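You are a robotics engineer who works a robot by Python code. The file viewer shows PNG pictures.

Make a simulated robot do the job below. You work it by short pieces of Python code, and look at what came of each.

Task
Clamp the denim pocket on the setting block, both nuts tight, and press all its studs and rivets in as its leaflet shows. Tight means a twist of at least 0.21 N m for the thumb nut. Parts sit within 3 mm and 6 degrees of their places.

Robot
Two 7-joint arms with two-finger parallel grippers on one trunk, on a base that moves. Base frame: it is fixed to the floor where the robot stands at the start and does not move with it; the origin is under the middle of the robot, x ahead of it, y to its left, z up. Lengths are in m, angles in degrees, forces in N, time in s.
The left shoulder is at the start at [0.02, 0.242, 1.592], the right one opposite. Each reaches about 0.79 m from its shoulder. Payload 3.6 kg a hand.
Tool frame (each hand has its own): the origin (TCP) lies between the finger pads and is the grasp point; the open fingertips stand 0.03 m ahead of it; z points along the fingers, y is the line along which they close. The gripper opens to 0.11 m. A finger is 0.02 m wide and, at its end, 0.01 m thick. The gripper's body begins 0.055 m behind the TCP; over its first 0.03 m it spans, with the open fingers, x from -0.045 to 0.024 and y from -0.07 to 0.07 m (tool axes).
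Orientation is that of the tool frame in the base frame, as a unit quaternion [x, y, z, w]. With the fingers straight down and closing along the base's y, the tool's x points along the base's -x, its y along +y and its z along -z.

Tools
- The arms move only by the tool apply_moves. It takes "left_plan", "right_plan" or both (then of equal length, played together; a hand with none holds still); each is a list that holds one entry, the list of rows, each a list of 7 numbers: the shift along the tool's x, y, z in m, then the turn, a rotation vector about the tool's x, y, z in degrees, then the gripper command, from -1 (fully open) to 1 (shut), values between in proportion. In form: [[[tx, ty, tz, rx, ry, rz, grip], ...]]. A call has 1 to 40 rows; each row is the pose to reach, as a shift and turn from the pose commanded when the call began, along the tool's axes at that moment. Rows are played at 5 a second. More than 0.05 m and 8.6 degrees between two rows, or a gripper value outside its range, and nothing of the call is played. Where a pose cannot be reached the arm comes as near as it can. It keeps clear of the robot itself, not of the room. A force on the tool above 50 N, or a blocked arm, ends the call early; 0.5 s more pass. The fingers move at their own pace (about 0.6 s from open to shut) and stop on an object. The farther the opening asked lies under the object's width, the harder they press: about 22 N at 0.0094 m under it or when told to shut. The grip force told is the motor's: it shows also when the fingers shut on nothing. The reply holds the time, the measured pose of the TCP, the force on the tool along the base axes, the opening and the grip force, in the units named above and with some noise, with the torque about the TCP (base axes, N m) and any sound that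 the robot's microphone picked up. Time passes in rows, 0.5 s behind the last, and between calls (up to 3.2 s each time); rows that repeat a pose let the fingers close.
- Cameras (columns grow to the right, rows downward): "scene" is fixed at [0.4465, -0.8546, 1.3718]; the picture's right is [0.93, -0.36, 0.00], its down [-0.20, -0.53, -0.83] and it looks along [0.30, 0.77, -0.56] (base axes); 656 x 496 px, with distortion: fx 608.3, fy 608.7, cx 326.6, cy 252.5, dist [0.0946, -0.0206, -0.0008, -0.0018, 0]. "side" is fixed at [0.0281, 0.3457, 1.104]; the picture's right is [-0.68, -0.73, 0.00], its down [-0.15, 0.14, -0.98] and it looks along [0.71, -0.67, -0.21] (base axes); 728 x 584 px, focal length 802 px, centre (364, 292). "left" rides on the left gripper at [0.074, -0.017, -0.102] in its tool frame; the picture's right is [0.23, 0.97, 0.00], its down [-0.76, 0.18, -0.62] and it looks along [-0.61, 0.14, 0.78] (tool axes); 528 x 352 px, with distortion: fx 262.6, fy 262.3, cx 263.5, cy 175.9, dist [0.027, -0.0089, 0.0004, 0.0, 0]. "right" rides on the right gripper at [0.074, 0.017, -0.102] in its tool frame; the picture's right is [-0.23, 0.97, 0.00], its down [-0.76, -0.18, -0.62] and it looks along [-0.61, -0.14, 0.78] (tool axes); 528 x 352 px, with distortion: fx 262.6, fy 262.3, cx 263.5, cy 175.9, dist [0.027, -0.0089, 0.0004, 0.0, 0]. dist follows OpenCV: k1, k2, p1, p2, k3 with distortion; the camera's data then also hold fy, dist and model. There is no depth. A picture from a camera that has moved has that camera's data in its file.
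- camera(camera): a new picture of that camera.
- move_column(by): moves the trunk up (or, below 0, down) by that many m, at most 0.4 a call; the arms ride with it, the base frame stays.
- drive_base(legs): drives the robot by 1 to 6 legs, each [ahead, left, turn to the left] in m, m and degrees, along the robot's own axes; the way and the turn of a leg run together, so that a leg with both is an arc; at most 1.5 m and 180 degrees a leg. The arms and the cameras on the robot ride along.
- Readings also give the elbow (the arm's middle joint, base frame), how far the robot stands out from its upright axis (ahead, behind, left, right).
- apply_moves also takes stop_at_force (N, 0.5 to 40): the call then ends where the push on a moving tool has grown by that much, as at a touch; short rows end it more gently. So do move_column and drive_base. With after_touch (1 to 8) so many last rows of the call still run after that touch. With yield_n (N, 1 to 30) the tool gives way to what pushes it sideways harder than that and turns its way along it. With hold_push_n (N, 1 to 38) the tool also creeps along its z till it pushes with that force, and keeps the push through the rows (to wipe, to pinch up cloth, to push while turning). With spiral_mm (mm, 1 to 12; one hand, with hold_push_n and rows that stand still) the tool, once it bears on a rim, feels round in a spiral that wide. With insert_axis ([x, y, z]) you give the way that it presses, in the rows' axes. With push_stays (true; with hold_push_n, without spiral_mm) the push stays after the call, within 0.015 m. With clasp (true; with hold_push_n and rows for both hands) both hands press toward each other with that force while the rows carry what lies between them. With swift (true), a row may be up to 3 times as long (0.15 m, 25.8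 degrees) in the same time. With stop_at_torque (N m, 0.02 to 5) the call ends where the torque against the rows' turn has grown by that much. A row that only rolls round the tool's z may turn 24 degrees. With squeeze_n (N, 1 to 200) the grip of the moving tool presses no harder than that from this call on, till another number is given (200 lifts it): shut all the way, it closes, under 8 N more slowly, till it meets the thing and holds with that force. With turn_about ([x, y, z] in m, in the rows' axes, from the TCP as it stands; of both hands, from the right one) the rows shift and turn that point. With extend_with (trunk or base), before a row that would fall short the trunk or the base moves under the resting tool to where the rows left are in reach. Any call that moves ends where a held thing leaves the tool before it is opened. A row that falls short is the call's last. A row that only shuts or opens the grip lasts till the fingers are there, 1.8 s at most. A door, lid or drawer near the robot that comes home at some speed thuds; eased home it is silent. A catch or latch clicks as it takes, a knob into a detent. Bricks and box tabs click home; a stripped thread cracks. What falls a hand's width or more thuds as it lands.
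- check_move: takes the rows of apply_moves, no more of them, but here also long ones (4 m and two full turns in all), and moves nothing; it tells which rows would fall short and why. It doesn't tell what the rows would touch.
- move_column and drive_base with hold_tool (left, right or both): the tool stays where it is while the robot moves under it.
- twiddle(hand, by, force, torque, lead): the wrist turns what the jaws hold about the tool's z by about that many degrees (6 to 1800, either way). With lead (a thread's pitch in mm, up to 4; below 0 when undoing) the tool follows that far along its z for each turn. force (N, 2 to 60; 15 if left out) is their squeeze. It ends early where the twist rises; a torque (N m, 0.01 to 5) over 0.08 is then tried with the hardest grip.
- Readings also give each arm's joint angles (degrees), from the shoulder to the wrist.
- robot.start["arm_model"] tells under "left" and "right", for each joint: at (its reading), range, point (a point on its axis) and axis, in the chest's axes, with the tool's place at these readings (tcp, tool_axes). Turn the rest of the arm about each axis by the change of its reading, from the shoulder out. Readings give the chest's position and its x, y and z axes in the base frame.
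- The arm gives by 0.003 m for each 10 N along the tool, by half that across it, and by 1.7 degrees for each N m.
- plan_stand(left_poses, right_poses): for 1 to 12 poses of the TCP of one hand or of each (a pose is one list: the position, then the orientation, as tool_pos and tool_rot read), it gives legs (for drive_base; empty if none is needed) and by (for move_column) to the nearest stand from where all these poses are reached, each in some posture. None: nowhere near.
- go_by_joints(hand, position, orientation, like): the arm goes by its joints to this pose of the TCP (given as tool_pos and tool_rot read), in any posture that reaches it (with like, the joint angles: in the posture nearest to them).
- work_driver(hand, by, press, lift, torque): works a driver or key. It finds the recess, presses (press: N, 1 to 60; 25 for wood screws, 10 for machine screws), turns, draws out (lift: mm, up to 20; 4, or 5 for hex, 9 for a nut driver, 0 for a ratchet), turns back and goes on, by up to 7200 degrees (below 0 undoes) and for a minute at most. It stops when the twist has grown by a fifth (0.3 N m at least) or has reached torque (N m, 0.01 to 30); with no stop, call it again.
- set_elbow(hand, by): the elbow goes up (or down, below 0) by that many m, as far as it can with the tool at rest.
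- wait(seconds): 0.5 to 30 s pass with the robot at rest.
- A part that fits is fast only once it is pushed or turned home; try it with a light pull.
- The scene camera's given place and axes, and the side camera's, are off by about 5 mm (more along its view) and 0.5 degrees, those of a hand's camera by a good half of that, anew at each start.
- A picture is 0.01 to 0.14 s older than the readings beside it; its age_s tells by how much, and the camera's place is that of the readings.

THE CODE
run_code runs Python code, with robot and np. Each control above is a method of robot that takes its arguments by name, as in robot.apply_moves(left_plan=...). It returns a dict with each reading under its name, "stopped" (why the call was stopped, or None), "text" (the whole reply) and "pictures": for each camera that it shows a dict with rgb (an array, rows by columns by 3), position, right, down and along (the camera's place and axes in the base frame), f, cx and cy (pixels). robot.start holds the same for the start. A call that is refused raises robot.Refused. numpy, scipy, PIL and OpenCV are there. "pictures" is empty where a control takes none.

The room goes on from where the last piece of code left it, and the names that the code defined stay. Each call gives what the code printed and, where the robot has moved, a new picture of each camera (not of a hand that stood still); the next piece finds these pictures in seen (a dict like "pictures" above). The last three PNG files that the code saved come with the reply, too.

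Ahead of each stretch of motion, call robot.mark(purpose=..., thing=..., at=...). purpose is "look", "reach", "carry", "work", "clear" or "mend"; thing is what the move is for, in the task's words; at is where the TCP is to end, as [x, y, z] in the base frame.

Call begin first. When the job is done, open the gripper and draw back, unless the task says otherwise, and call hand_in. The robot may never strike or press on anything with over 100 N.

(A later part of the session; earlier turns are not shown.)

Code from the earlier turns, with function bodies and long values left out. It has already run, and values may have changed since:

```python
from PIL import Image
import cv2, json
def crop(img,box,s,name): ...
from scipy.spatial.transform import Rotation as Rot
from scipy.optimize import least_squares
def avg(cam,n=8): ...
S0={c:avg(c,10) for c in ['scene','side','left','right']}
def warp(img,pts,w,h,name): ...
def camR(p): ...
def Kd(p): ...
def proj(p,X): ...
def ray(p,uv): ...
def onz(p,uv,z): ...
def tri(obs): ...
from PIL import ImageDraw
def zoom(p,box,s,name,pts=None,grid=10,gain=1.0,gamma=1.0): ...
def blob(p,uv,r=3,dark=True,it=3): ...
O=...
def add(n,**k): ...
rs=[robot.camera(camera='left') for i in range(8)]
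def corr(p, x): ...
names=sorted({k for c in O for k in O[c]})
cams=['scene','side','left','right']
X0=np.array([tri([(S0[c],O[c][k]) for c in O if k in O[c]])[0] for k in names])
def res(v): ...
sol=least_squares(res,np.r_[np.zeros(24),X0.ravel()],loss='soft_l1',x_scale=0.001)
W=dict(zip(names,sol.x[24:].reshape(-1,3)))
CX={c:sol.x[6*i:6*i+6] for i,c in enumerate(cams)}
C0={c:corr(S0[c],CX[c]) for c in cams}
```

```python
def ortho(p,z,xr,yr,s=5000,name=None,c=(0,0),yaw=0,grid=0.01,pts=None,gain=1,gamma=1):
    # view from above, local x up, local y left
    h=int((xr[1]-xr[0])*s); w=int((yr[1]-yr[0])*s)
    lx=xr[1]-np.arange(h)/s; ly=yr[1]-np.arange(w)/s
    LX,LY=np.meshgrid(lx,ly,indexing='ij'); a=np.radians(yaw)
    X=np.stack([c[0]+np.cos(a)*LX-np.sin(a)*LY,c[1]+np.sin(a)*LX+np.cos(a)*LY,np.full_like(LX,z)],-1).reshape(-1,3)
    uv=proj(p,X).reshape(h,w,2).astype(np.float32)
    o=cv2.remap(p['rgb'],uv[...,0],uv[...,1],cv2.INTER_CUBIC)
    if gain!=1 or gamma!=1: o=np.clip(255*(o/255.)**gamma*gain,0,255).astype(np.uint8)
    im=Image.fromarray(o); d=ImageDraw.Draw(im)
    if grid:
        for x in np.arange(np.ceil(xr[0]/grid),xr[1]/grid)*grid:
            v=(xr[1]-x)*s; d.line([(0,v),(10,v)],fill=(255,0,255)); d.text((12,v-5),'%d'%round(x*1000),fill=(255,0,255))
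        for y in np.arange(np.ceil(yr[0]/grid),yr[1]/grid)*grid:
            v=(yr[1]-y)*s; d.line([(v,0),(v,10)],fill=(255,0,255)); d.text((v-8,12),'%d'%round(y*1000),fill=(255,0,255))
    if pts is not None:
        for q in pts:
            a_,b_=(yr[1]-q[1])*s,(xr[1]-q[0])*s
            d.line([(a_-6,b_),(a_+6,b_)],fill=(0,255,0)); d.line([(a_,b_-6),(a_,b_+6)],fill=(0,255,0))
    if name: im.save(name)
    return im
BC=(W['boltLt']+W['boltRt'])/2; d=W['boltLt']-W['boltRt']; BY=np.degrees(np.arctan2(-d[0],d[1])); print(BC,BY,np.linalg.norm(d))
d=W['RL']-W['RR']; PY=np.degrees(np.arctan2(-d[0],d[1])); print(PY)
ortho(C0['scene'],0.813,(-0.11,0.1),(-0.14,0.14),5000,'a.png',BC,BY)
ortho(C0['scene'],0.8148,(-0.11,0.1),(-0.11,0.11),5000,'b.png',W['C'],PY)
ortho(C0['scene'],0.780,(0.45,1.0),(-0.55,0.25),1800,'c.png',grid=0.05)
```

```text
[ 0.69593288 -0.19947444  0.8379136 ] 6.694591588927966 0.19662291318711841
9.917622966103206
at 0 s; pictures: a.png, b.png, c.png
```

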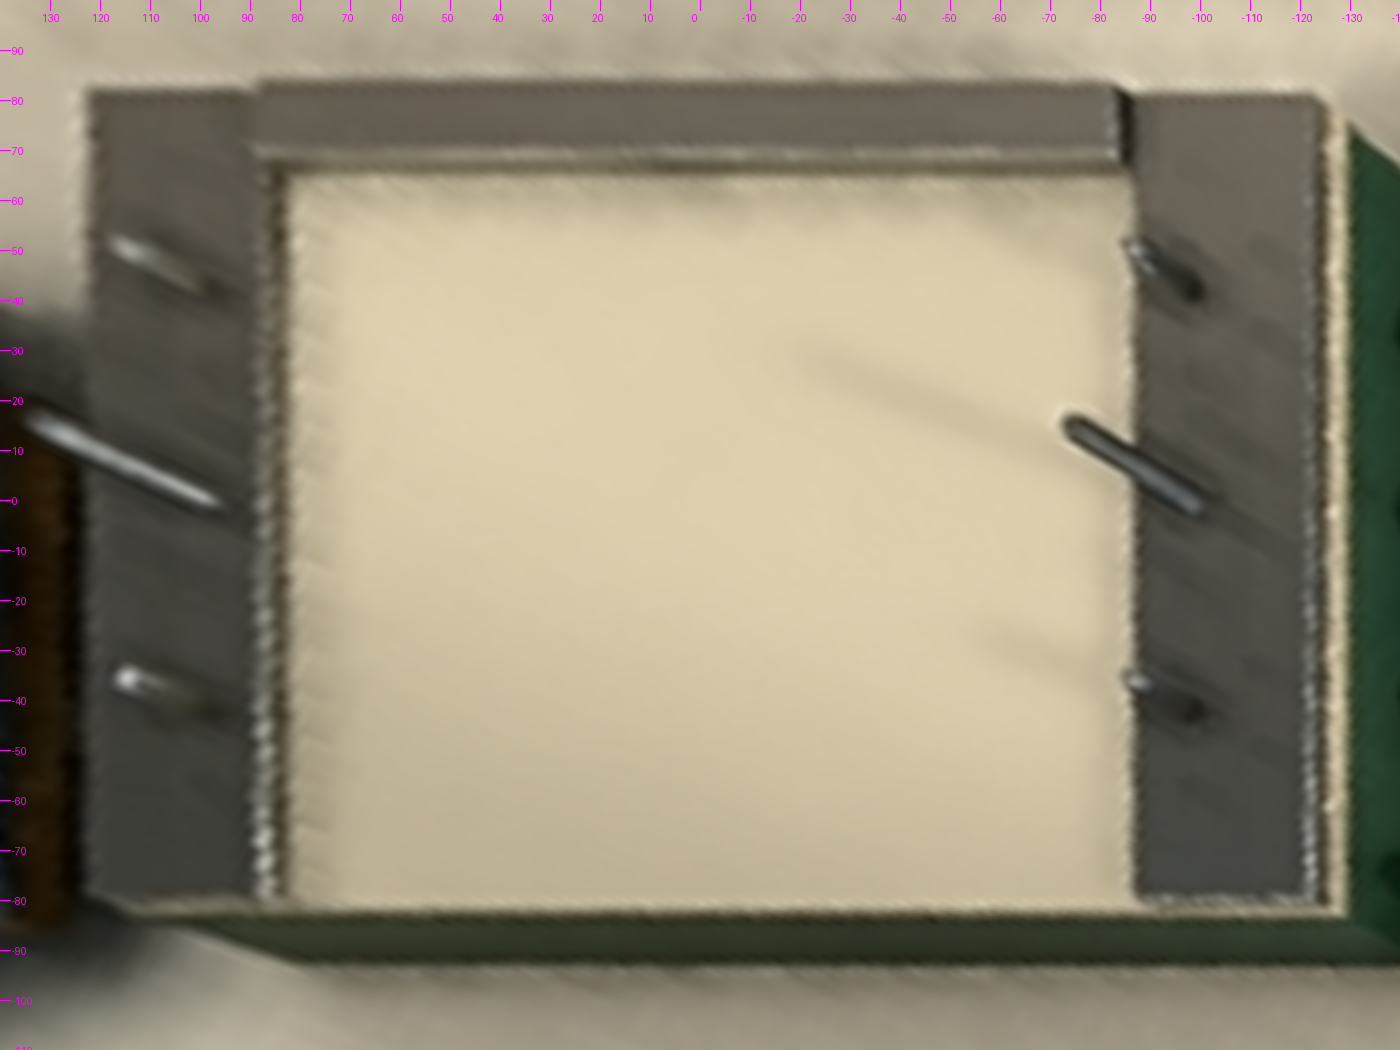

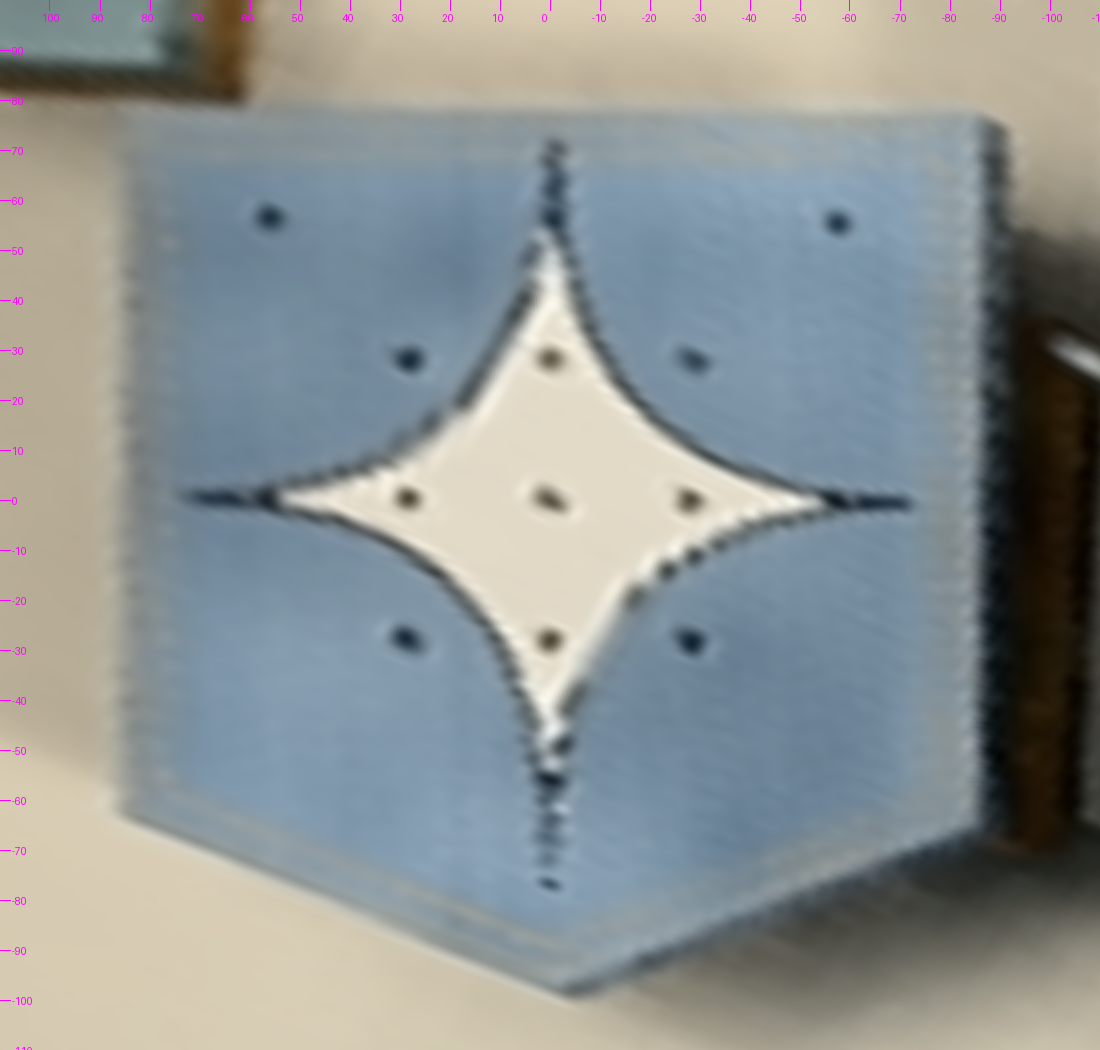

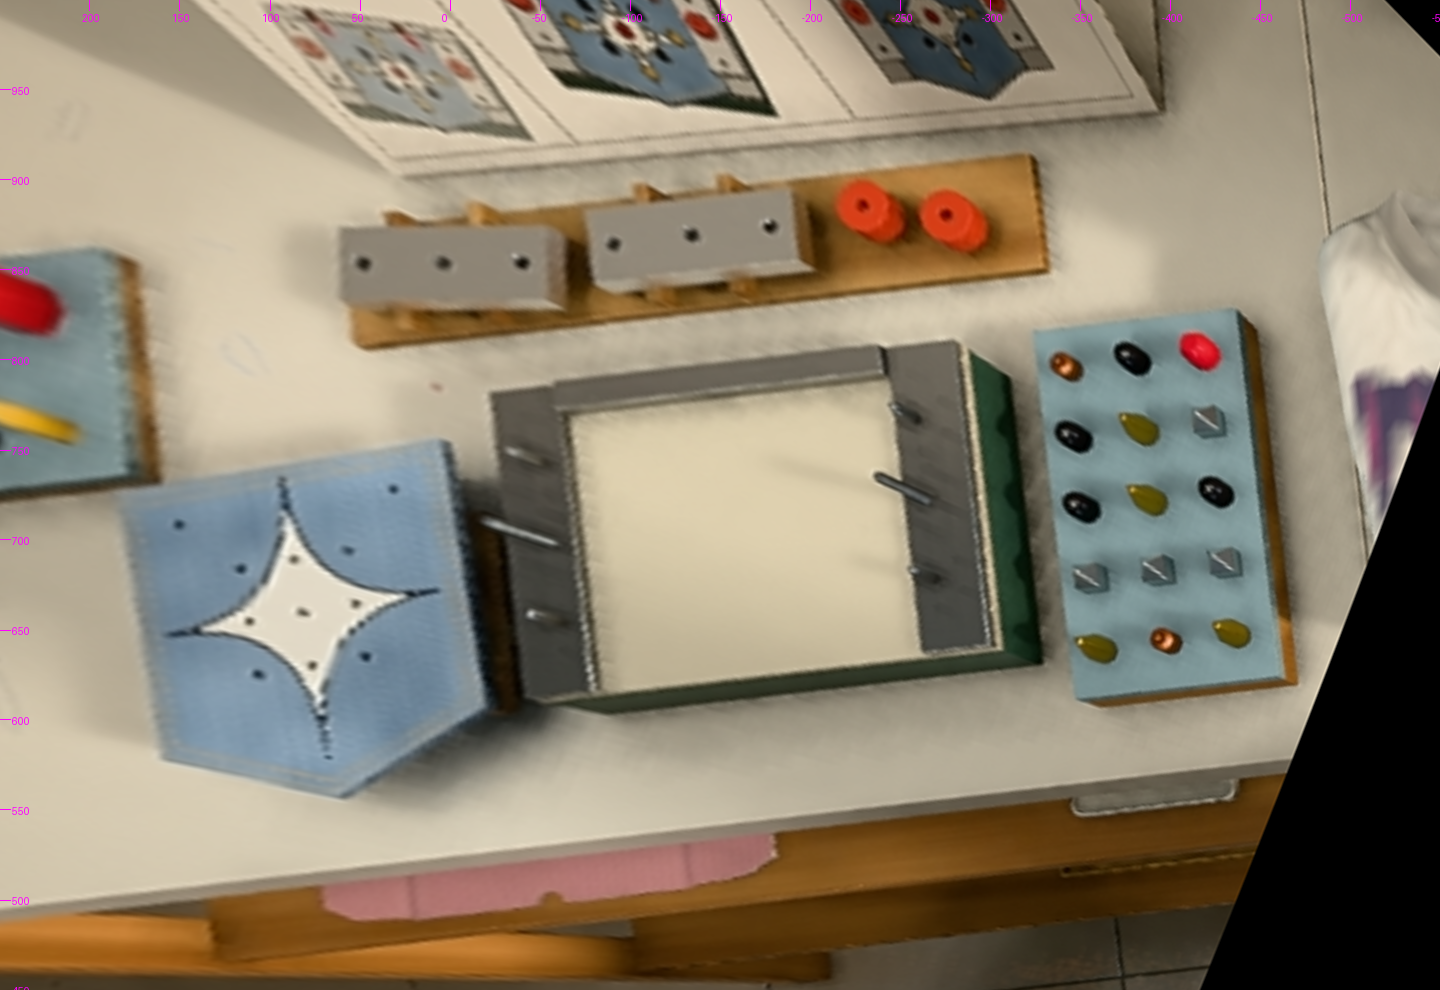

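```python
def Rz(a): return Rot.from_euler('z',a,degrees=True).as_matrix()
RD=np.diag([-1.,1,-1])
def down(yaw): return Rz(yaw)@RD
def level(yaw,camleft=True):
    # tool z ahead; tool x (camera side) to the left or right
    z=np.array([1.,0,0]); x=np.array([0,1. if camleft else -1.,0]); y=np.cross(z,x)
    return Rz(yaw)@np.stack([x,y,z],1)
def Q(R): return Rot.from_matrix(R).as_quat().tolist()
def pose(p,R): return list(map(float,p))+Q(R)
def blk(x,y,z): return np.r_[BC[:2]+Rz(BY)[:2,:2]@np.array([x,y]),z]
def show(r): print({k:v for k,v in r.items() if k not in('pictures',)})
top=[pose([0.839,-0.028,0.83],down(90)),pose([0.854,-0.16,0.83],down(96)),pose([0.871,-0.25,0.83],down(7)),pose(blk(0,0.098,0.85),down(7)),pose(blk(0,-0.098,0.85),down(7)),pose([0.64,-0.448,0.83],down(7)),pose([0.79,-0.43,0.83],down(7)),pose([0.839,-0.028,0.90],down(90))]
for cl in (True,False):
    lv=[pose([0.545,0.01,0.813],level(10,cl)),pose(blk(-0.115,0,0.812),level(6.7,cl))]
    print('right level',cl,robot.plan_stand(right_poses=lv)['text'])
    print('left level',cl,robot.plan_stand(left_poses=lv)['text'])
    print('right all',cl,robot.plan_stand(right_poses=lv+top)['text'])
    print('both',cl,robot.plan_stand(left_poses=lv,right_poses=top)['text'])
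print('top',robot.plan_stand(right_poses=top)['text'])
```

```text
right level True legs: []
by: -0.6
left level True legs: [[0.075, -0.15, 0.0]]
by: -0.5
right all True legs: [[0.225, 0.0, 0.0], [0.0, 0.0, 30.0]]
by: -0.4
both True legs: None
by: None
right level False legs: []
by: -0.6
left level False legs: [[0.075, -0.15, 0.0]]
by: -0.5
right all False legs: [[0.225, 0.0, 0.0], [0.0, 0.0, 30.0]]
by: -0.4
both False legs: None
by: None
top legs: [[0.225, 0.0, 0.0], [0.0, 0.0, 15.0]]
by: -0.5
at 0 s; pictures: scene, side
```

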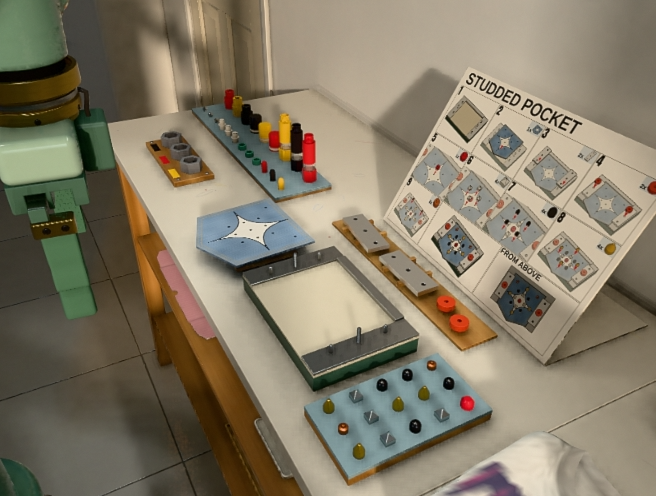

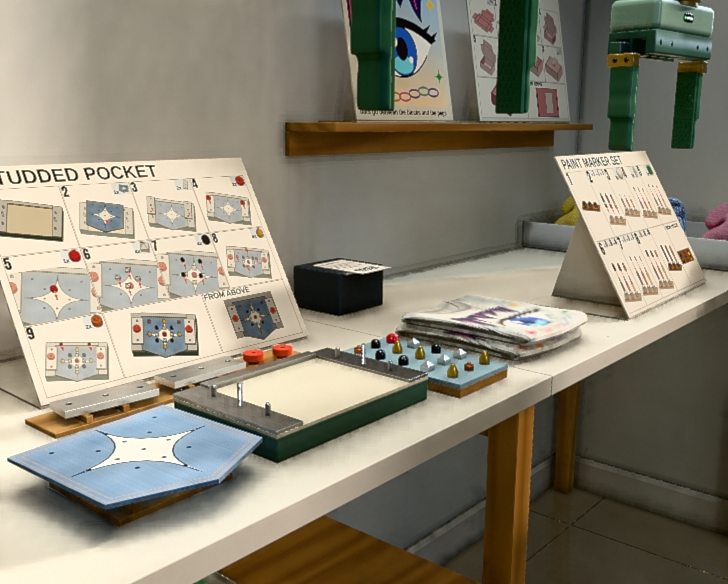

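```python
AM=robot.start['arm_model']
def fk(hand,q,full=False):
    m=AM[hand]; R=np.eye(3); t=np.zeros(3); pts=[]; axs=[]
    for i in range(7):
        a=np.array(m['axis'][i]); a=a/np.linalg.norm(a); p=np.array(m['point'][i])
        pts.append(R@p+t); axs.append(R@a)
        Ri=Rot.from_rotvec(a*np.radians(q[i]-m['at'][i])).as_matrix()
        t=R@(p-Ri@p)+t; R=R@Ri
    P=R@np.array(m['tcp'])+t; Rt=R@np.array(m['tool_axes']).T
    return (P,Rt,np.array(pts),np.array(axs)) if full else (P,Rt)
def ik(hand,p,R,chest,cR,q0,n=60):
    pl=cR.T@(np.array(p)-chest); Rl=cR.T@R; q=np.array(q0,float); rg=np.array(AM[hand]['range'])
    for it in range(n):
        P,Rt,pts,axs=fk(hand,q,True)
        e=np.r_[pl-P,0.3*Rot.from_matrix(Rl@Rt.T).as_rotvec()]
        if np.linalg.norm(e)<2e-4: break
        J=np.r_[np.cross(axs,P-pts).T,0.3*axs.T]
        dq=J.T@np.linalg.solve(J@J.T+1e-4*np.eye(6),e); dq*=min(1,0.3/np.abs(dq).max())
        q=np.clip(q+np.degrees(dq),rg[:,0]+2,rg[:,1]-2)
    return q,np.linalg.norm(e),chest+cR@pts[3]
for nm,ps in dict(nut=[top[2]],barA=[top[0]],barAn=[pose([0.839,-0.028,0.83],down(-90))],blockL=[top[3]],tray=top[5:7],studs=top[3:7]).items():
    print(nm,'R',robot.plan_stand(right_poses=ps)['text'].replace('\n',' '),'| L',robot.plan_stand(left_poses=ps)['text'].replace('\n',' '))
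def rel(p0,R0,p,R,g): return list(R0.T@(np.array(p)-p0))+list(np.degrees(Rot.from_matrix(R0.T@R).as_rotvec()))+[g]
p0=np.array(robot.start['right_tool_pos']);R0=Rot.from_quat(robot.start['right_tool_rot']).as_matrix()
print(robot.check_move(right_plan=[[rel(p0,R0,[0.5,0,0.813],level(10,False),0)]])['text'])
print(robot.check_move(right_plan=[[rel(p0,R0,[0.69,-0.2,0.85],down(7),0)]])['text'])
```

```text
nut R legs: [[0.225, -0.075, 0.0]] by: -0.7 | L legs: [[0.3, -0.3, 0.0]] by: -0.6
barA R legs: [[0.225, 0.075, 0.0]] by: -0.6 | L legs: [[0.225, -0.15, 0.0]] by: -0.6
barAn R legs: [[0.225, 0.075, 0.0]] by: -0.6 | L legs: [[0.225, -0.15, 0.0]] by: -0.6
blockL R legs: [[0.075, 0.0, 0.0]] by: -0.6 | L legs: [[0.15, -0.15, 0.0]] by: -0.5
tray R legs: [[0.225, -0.075, 0.0]] by: -0.5 | L legs: [[0.3, -0.375, 0.0]] by: -0.5
studs R legs: [[0.225, -0.075, 0.0]] by: -0.5 | L legs: [[0.3, -0.375, 0.0]] by: -0.5
right hand would fall short: row 1 (row 1: the arm is stretched; short by 0.242 m and 61.0 degrees; the last pose is in reach with the trunk moved by -0.55 m; with extend_with the robot looks for a place from which the rows are in reach)
right hand would fall short: row 1 (row 1: the arm is stretched; short by 0.307 m and 5.0 degrees; the last pose is in reach with the trunk moved by -0.6 m; with extend_with the robot looks for a place from which the rows are in reach)
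at 0 s; pictures: scene, side
```

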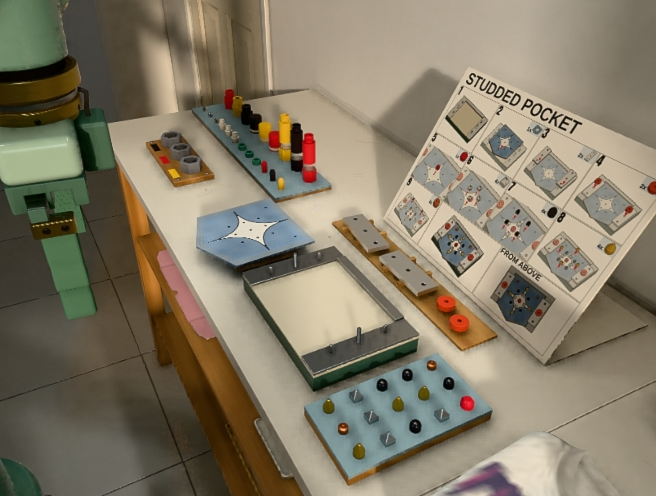

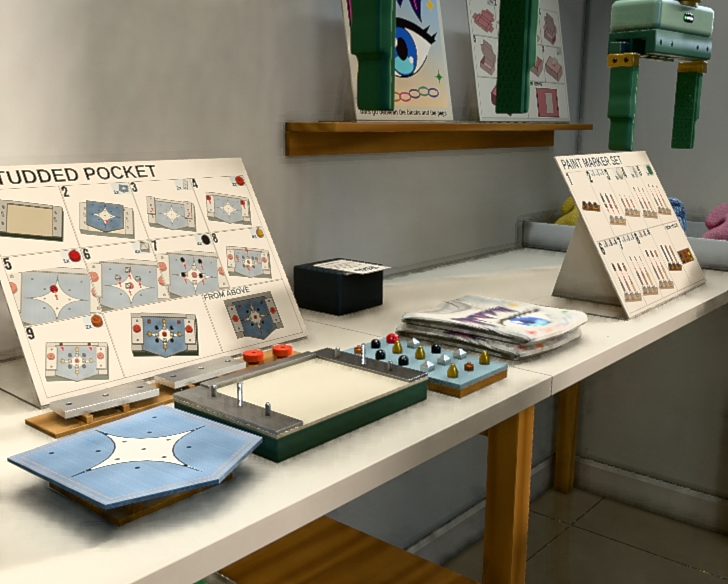

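```python
zoom(S0['scene'],(0,130,330,496),3.5,'a.png',grid=20,gamma=0.7)
zoom(S0['left'],(0,0,528,180),3,'b.png',grid=20,gamma=0.7)
zoom(S0['right'],(100,0,528,180),3,'c.png',grid=20,gamma=0.7)
for z in (0.1,0.2,0.3): print(onz(C0['scene'],[(40,490),(5,460)],z).round(3))
```

```text
[[0.155 0.223 0.1  ]
 [0.078 0.343 0.1  ]]
[[0.178 0.139 0.2  ]
 [0.107 0.249 0.2  ]]
[[0.201 0.054 0.3  ]
 [0.136 0.155 0.3  ]]
at 0 s; pictures: a.png, b.png, c.png
```

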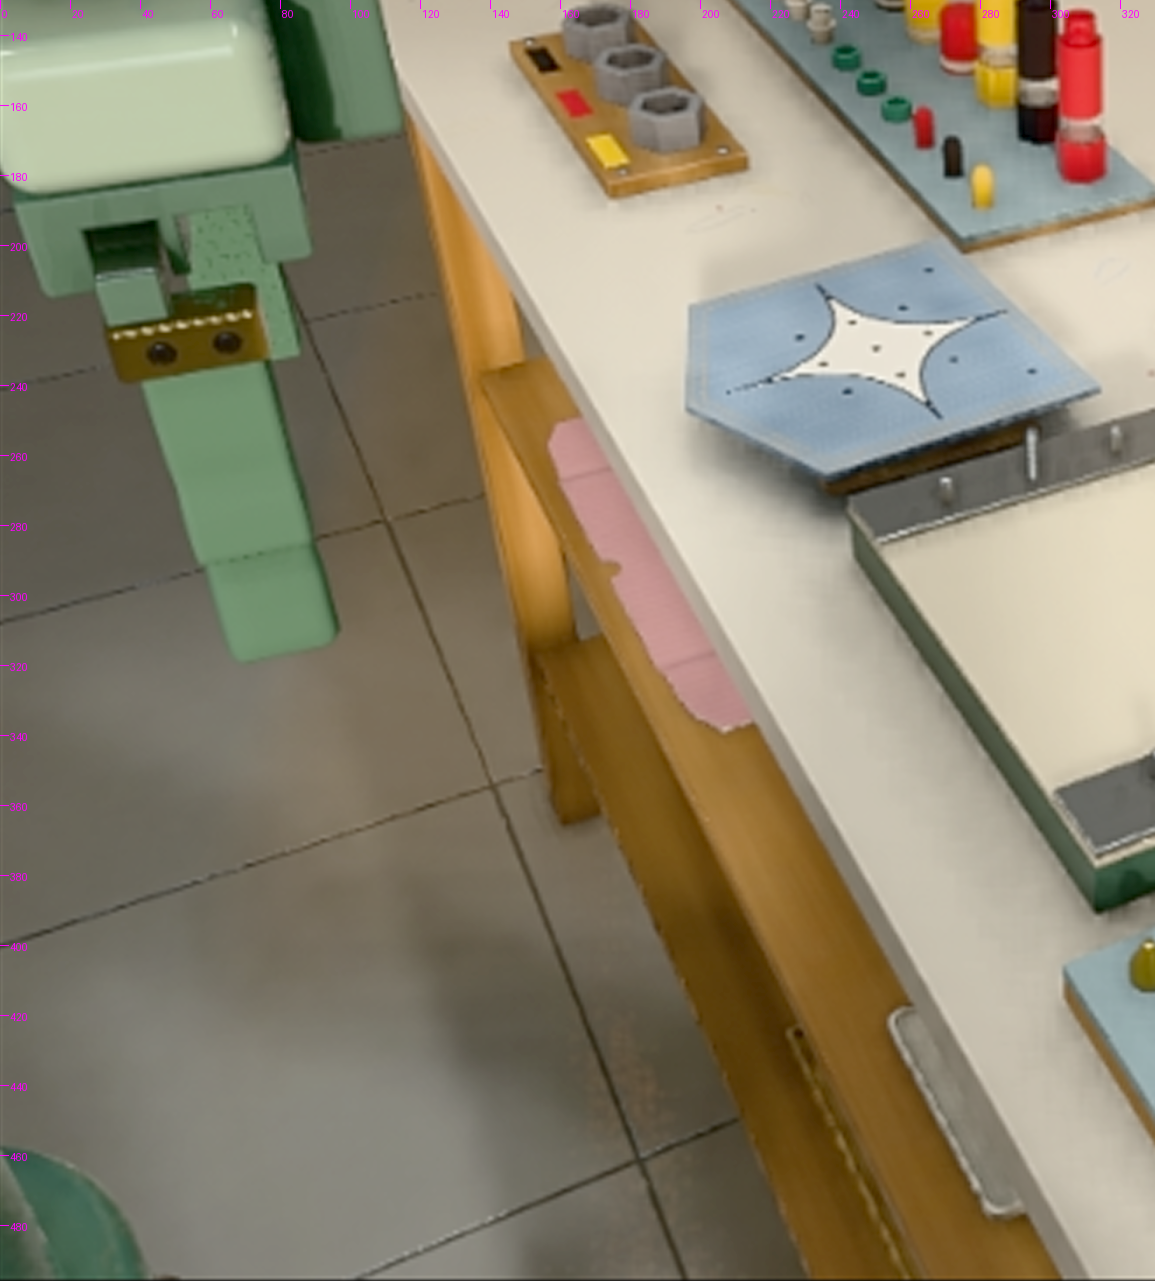

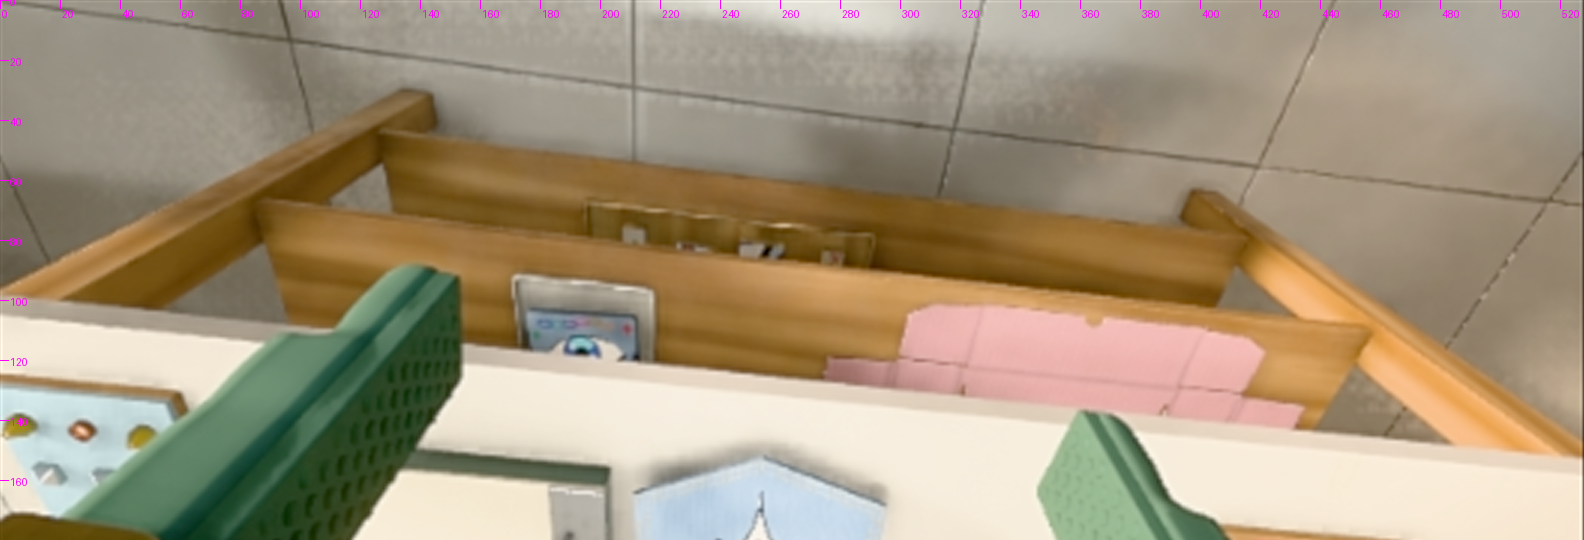

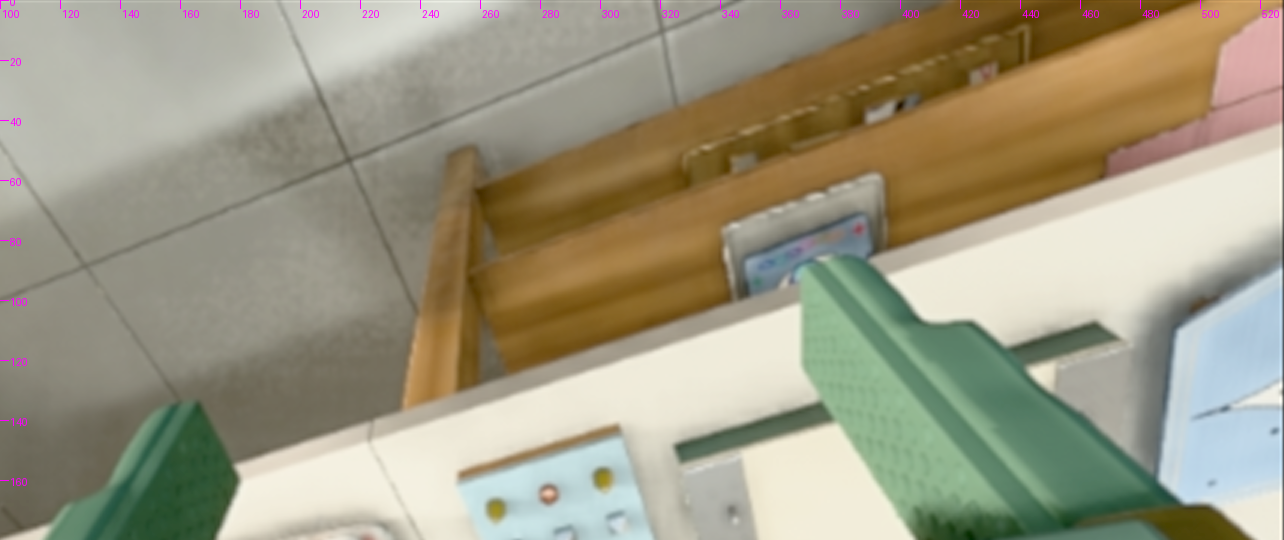

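```python
def toblk(X):
    X=np.array(X,float); return np.r_[Rz(-BY)[:2,:2]@(X[:2]-BC[:2]),X[2]]
for n,o in dict(legL=[('scene',(161,365)),('left',(398,63.5))],up=[('scene',(138,236)),('left',(456,109))],lo=[('scene',(154,316)),('left',(415,78.5))],legR=[('left',(135,30)),('right',(250,50))],upR=[('left',(86,67)),('right',(257,90))]).items():
    X,e=tri([(C0[c],uv) for c,uv in o]); print(n,X.round(3),toblk(X).round(3),e)
print(toblk([0,0,0]),toblk([0.523,0.01,0.78]))
print(onz(C0['scene'],[(0,457),(20,463),(35,480),(42,495)],0.2).round(3))
# bars in own frame
for n in 'AB':
    c=W[n+'1']; d=W[n+'0']-W[n+'2']; yaw=np.degrees(np.arctan2(-d[0],d[1])); print(n,c,yaw,np.linalg.norm(d))
    a=ortho(C0['scene'],0.8021,(-0.035,0.035),(-0.075,0.075),8000,None,c,yaw); b=ortho(C0['side'],0.8021,(-0.035,0.035),(-0.075,0.075),8000,None,c,yaw)
    Image.fromarray(np.vstack([np.array(a),np.array(b)])).save(n+'.png')
```

```text
legL [0.471 0.629 0.007] [-0.127  0.85   0.007] [array([-0.1,  0. ]), array([-0. ,  0.1])]
up [0.476 0.61  0.491] [-0.124  0.829  0.491] [array([-1.1,  0.9]), array([-0.1,  1.2])]
lo [0.475 0.611 0.215] [-0.125  0.831  0.215] [array([-1. ,  0.7]), array([-0.1,  0.9])]
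legR [ 0.6   -0.504 -0.007] [-0.131 -0.291 -0.007] [array([-0.1, -0.6]), array([0.2, 0.5])]
upR [ 0.602 -0.463  0.47 ] [-0.124 -0.251  0.47 ] [array([-0. , -0.2]), array([0.1, 0.2])]
[-0.66793364  0.27924411  0.        ] [-0.14733387  0.22820617  0.78      ]
[[0.097 0.262 0.2  ]
 [0.137 0.228 0.2  ]
 [0.168 0.169 0.2  ]
 [0.182 0.124 0.2  ]]
A [ 0.83879489 -0.02814205  0.80248935] 0.7353009202110209 0.08374425068470835
B [ 0.85433685 -0.16002041  0.80198934] 6.786112732479014 0.08416565317754778
at 0 s; pictures: A.png, B.png
```

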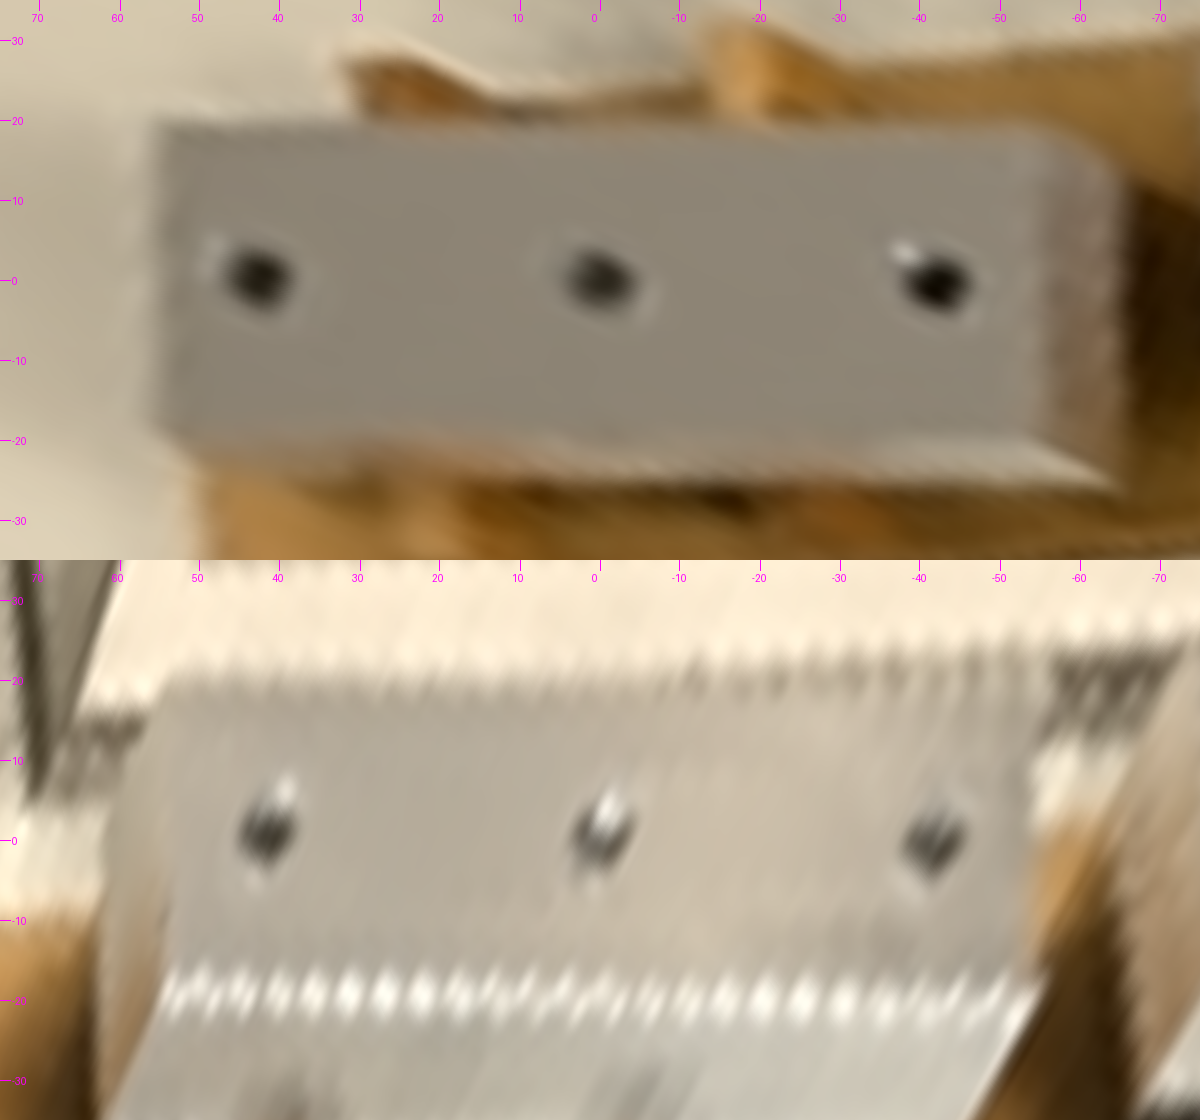

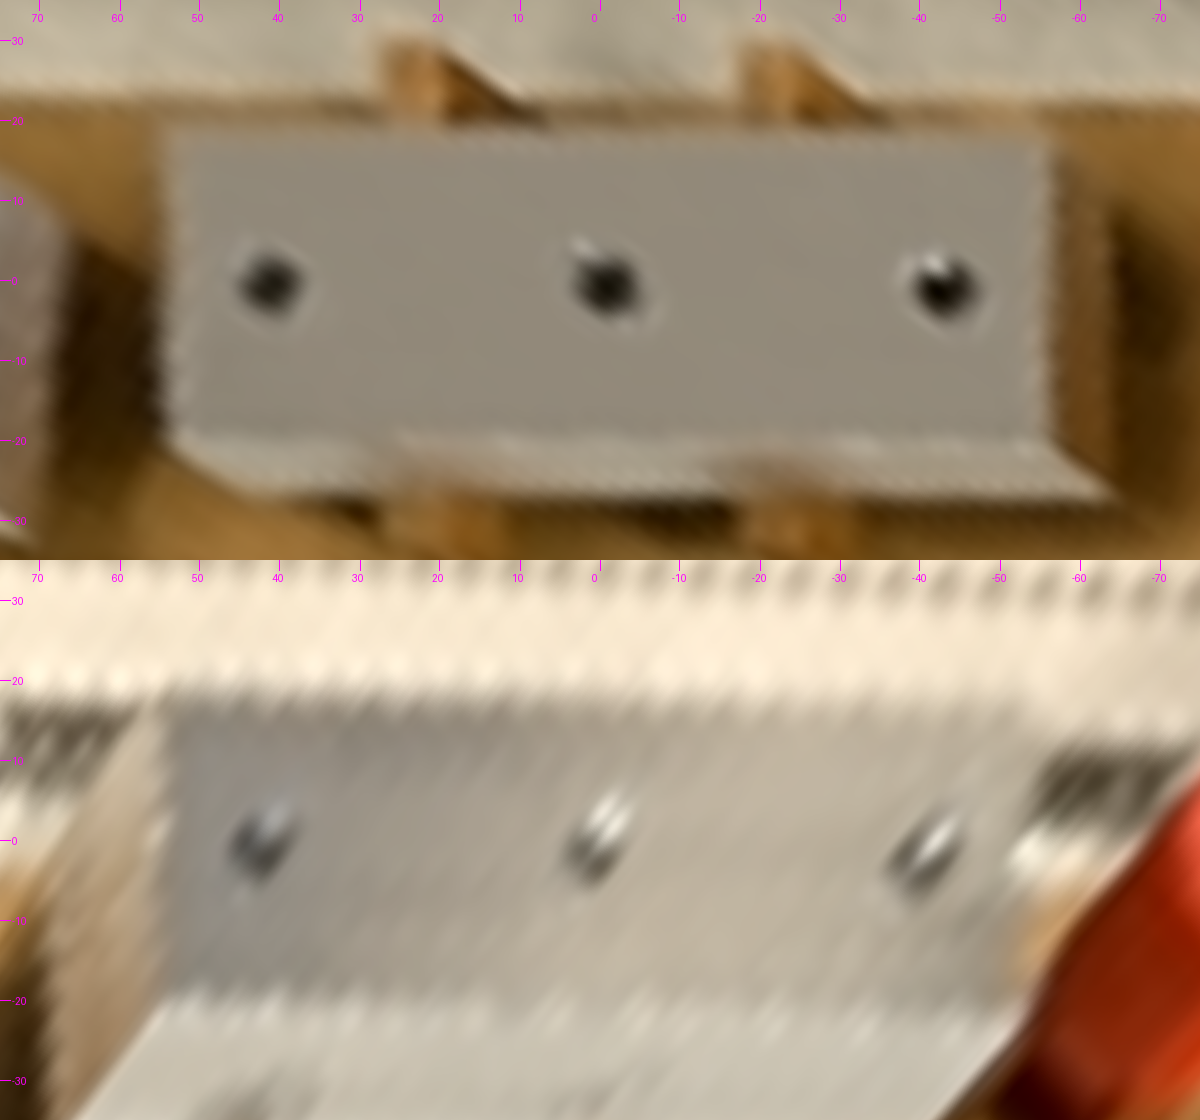

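```python
robot.mark(purpose='reach',thing='denim pocket',at=[0.41,-0.39,0.83])
r=robot.move_column(by=-0.28); print(r['text']); L=r
```

```text
clock: 4.0
left_tool_pos: [0.3473, -0.0257, 0.8596]
left_tool_rot: [0.0, 1.0, 0.0, 0.001]
left_contact_force: [-0.1, -0.3, -1.3]
left_ft_torque: [0.03, 0.02, 0.02]
left_finger_gap: 0.1103
left_finger_force: 0.0
left_joint angles: [19.7, -7.0, -45.4, 84.6, 51.4, -125.9, 91.2]
left_elbow: [0.1462, 0.1846, 1.0235]
right_tool_pos: [0.4111, -0.396, 0.8279]
right_tool_rot: [0.0, 1.0, 0.0, 0.0]
right_contact_force: [0.2, -0.6, -0.3]
right_ft_torque: [-0.02, 0.06, -0.01]
right_finger_gap: 0.1099
right_finger_force: 0.1
right_joint angles: [34.9, 53.1, -58.4, 80.5, 83.2, -79.5, 46.3]
right_elbow: [0.1613, -0.4779, 1.1414]
trunk travel left (down, up): [-0.425, 0.338]
robot x, y, heading: [-0.0007, 0.0048, 0.2]
stands out: [0.47, 0.295, 0.301, 0.549]
chest position: [0.0223, -0.0006, 1.3128]
chest axes: [[0.9983, 0.0, -0.0586], [0.0, 1.0, 0.0001], [0.0586, -0.0001, 0.9983]]
at 4 s; pictures: scene, right, left, side
```

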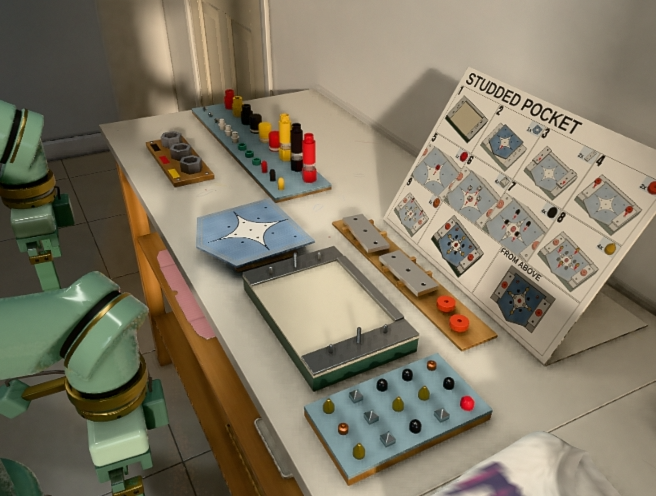

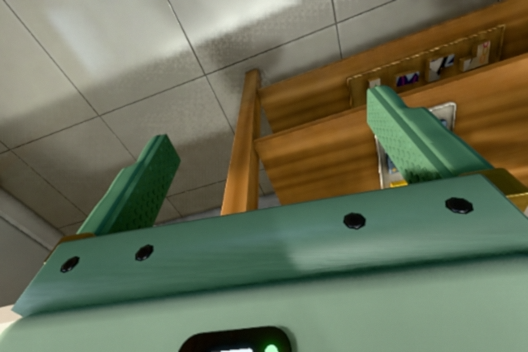

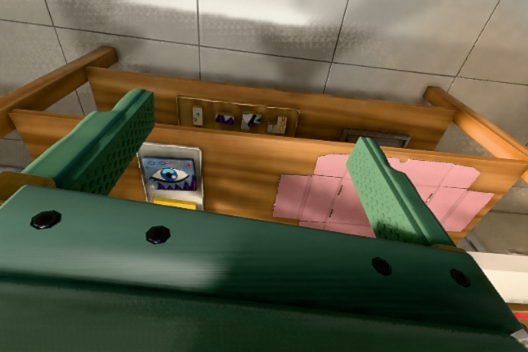

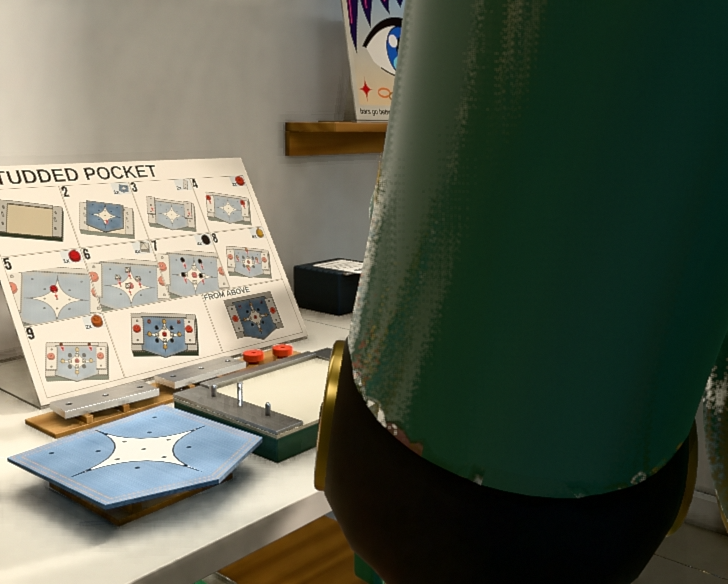

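```python
from scipy.spatial.transform import Slerp
def cur(hand,r=None):
    r=r or L; return np.array(r[hand+'_tool_pos']),Rot.from_quat(r[hand+'_tool_rot']).as_matrix()
def chest(r=None):
    r=r or L; return np.array(r['chest position']),np.array(r['chest axes']).T
c,cR=chest()
for h in('left','right'):
    P,Rt=fk(h,L[h+'_joint angles']); print(h,c+cR@P,cur(h)[0])
def Ry(a): return Rot.from_euler('y',a,degrees=True).as_matrix()
def Rx(a): return Rot.from_euler('x',a,degrees=True).as_matrix()
def simpath(hand,ways,c,cR,q,n=12,verbose=True):
    for (p0,R0),(p1,R1) in zip(ways[:-1],ways[1:]):
        sl=Slerp([0,1],Rot.from_matrix([R0,R1])); mx=0
        for t in np.linspace(0,1,n+1)[1:]:
            q,e,el=ik(hand,np.array(p0)*(1-t)+np.array(p1)*t,sl(t).as_matrix(),c,cR,q); mx=max(mx,e)
        if verbose: print('  ',np.round(p1,3),q.round(0),'err %.4f/%.4f'%(e,mx),'elbow',el.round(3))
    return q
for dz,fx,pit in((-0.17,0.03,5),(-0.27,0.055,9)):
  c2=c+[fx,0,dz]; cR2=Ry(3.4+pit)
  q,_,_=ik('right',*cur('right'),c2,cR2,L['right_joint angles'])
  for cl in(True,False):
    print(dz,cl)
    simpath('right',[cur('right'),([0.47,-0.01,0.813],level(10,cl)),([0.545,0.01,0.813],level(10,cl)),(blk(-0.115,0,0.83),level(6.7,cl))],c2,cR2,q)
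p0,R0=cur('right')
for cl in(True,False): print(robot.check_move(right_plan=[[rel(p0,R0,[0.47,-0.01,0.813],level(10,cl),0),rel(p0,R0,[0.545,0.01,0.813],level(10,cl),0)]])['text'])
p0,R0=cur('left')
print(robot.check_move(left_plan=[[rel(p0,R0,[0.33,0.25,0.86],down(0),0),rel(p0,R0,[0.15,0.40,0.80],down(0),0)]])['text'])
simpath('left',[cur('left'),([0.33,0.25,0.86],down(0)),([0.15,0.40,0.80],down(0))],c,cR,L['left_joint angles'])
```

```text
left [ 0.34795414 -0.02497006  0.85932279] [ 0.3473 -0.0257  0.8596]
right [ 0.41135325 -0.39453421  0.82888093] [ 0.4111 -0.396   0.8279]
-0.17 True
   [ 0.47  -0.01   0.813] [-11. -21. -14.  98. -41.   7.  99.] err 0.0330/0.0330 elbow [ 0.001 -0.124  0.859]
   [0.545 0.01  0.813] [  6. -21. -16.  83.  48.   9.  16.] err 0.0056/0.0275 elbow [ 0.088 -0.123  0.851]
   [ 0.582 -0.213  0.83 ] [  9.  -6.   5.  96.  63. -15.  30.] err 0.0000/0.0000 elbow [ 0.105 -0.211  0.83 ]
-0.17 False
   [ 0.47  -0.01   0.813] [  62.   15. -116.   98.   -8. -111.   60.] err 0.0000/0.0001 elbow [ 0.312 -0.298  0.947]
   [0.545 0.01  0.813] [  68.    9. -116.   83.   -6.  -98.   61.] err 0.0001/0.0001 elbow [ 0.334 -0.264  0.971]
   [ 0.582 -0.213  0.83 ] [  79.   38. -126.   96.  -18.  -87.   72.] err 0.0000/0.0000 elbow [ 0.311 -0.418  1.039]
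-0.27 True
   [ 0.47  -0.01   0.813] [ 15.  10. -54. 119. -45. -60. 167.] err 0.0002/0.0190 elbow [ 0.129 -0.274  0.729]
   [0.545 0.01  0.813] [ 26.   5. -50. 106. -41. -56. 167.] err 0.0001/0.0001 elbow [ 0.188 -0.246  0.739]
   [ 0.582 -0.213  0.83 ] [ 23.  36. -32. 117. -24. -43. 169.] err 0.0000/0.0000 elbow [ 0.169 -0.413  0.787]
-0.27 False
   [ 0.47  -0.01   0.813] [  87.   11. -125.  119.   28. -140.   79.] err 0.0000/0.0130 elbow [ 0.393 -0.277  0.943]
   [0.545 0.01  0.813] [  97.    5. -129.  106.   27. -120.   77.] err 0.0001/0.0001 elbow [ 0.406 -0.247  0.99 ]
   [ 0.582 -0.213  0.83 ] [ 110.   38. -145.  117.    0.  -99.   78.] err 0.0002/0.0002 elbow [ 0.353 -0.422  1.047]
right hand would fall short: row 1, 2 (row 1: the arm would meet the other arm; short by 0.063 m and 18.0 degrees; the last pose is in reach with the trunk moved by -0.3 m; with extend_with the robot looks for a place from which the rows are in reach)
right hand would fall short: row 1, 2 (row 1: the arm would meet the other arm; short by 0.148 m and 48.0 degrees; the last pose is in reach with the trunk moved by -0.3 m; with extend_with the robot looks for a place from which the rows are in reach)
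every row is in reach
   [0.33 0.25 0.86] [   4.   28.  -22.  111.   69. -122.   71.] err 0.0000/0.0000 elbow [0.072 0.38  1.032]
   [0.15 0.4  0.8 ] [-41.  47.  -0. 114.  56. -75.  41.] err 0.0000/0.0000 elbow [-0.089  0.468  1.139]
at 4 s; pictures: scene, side
```

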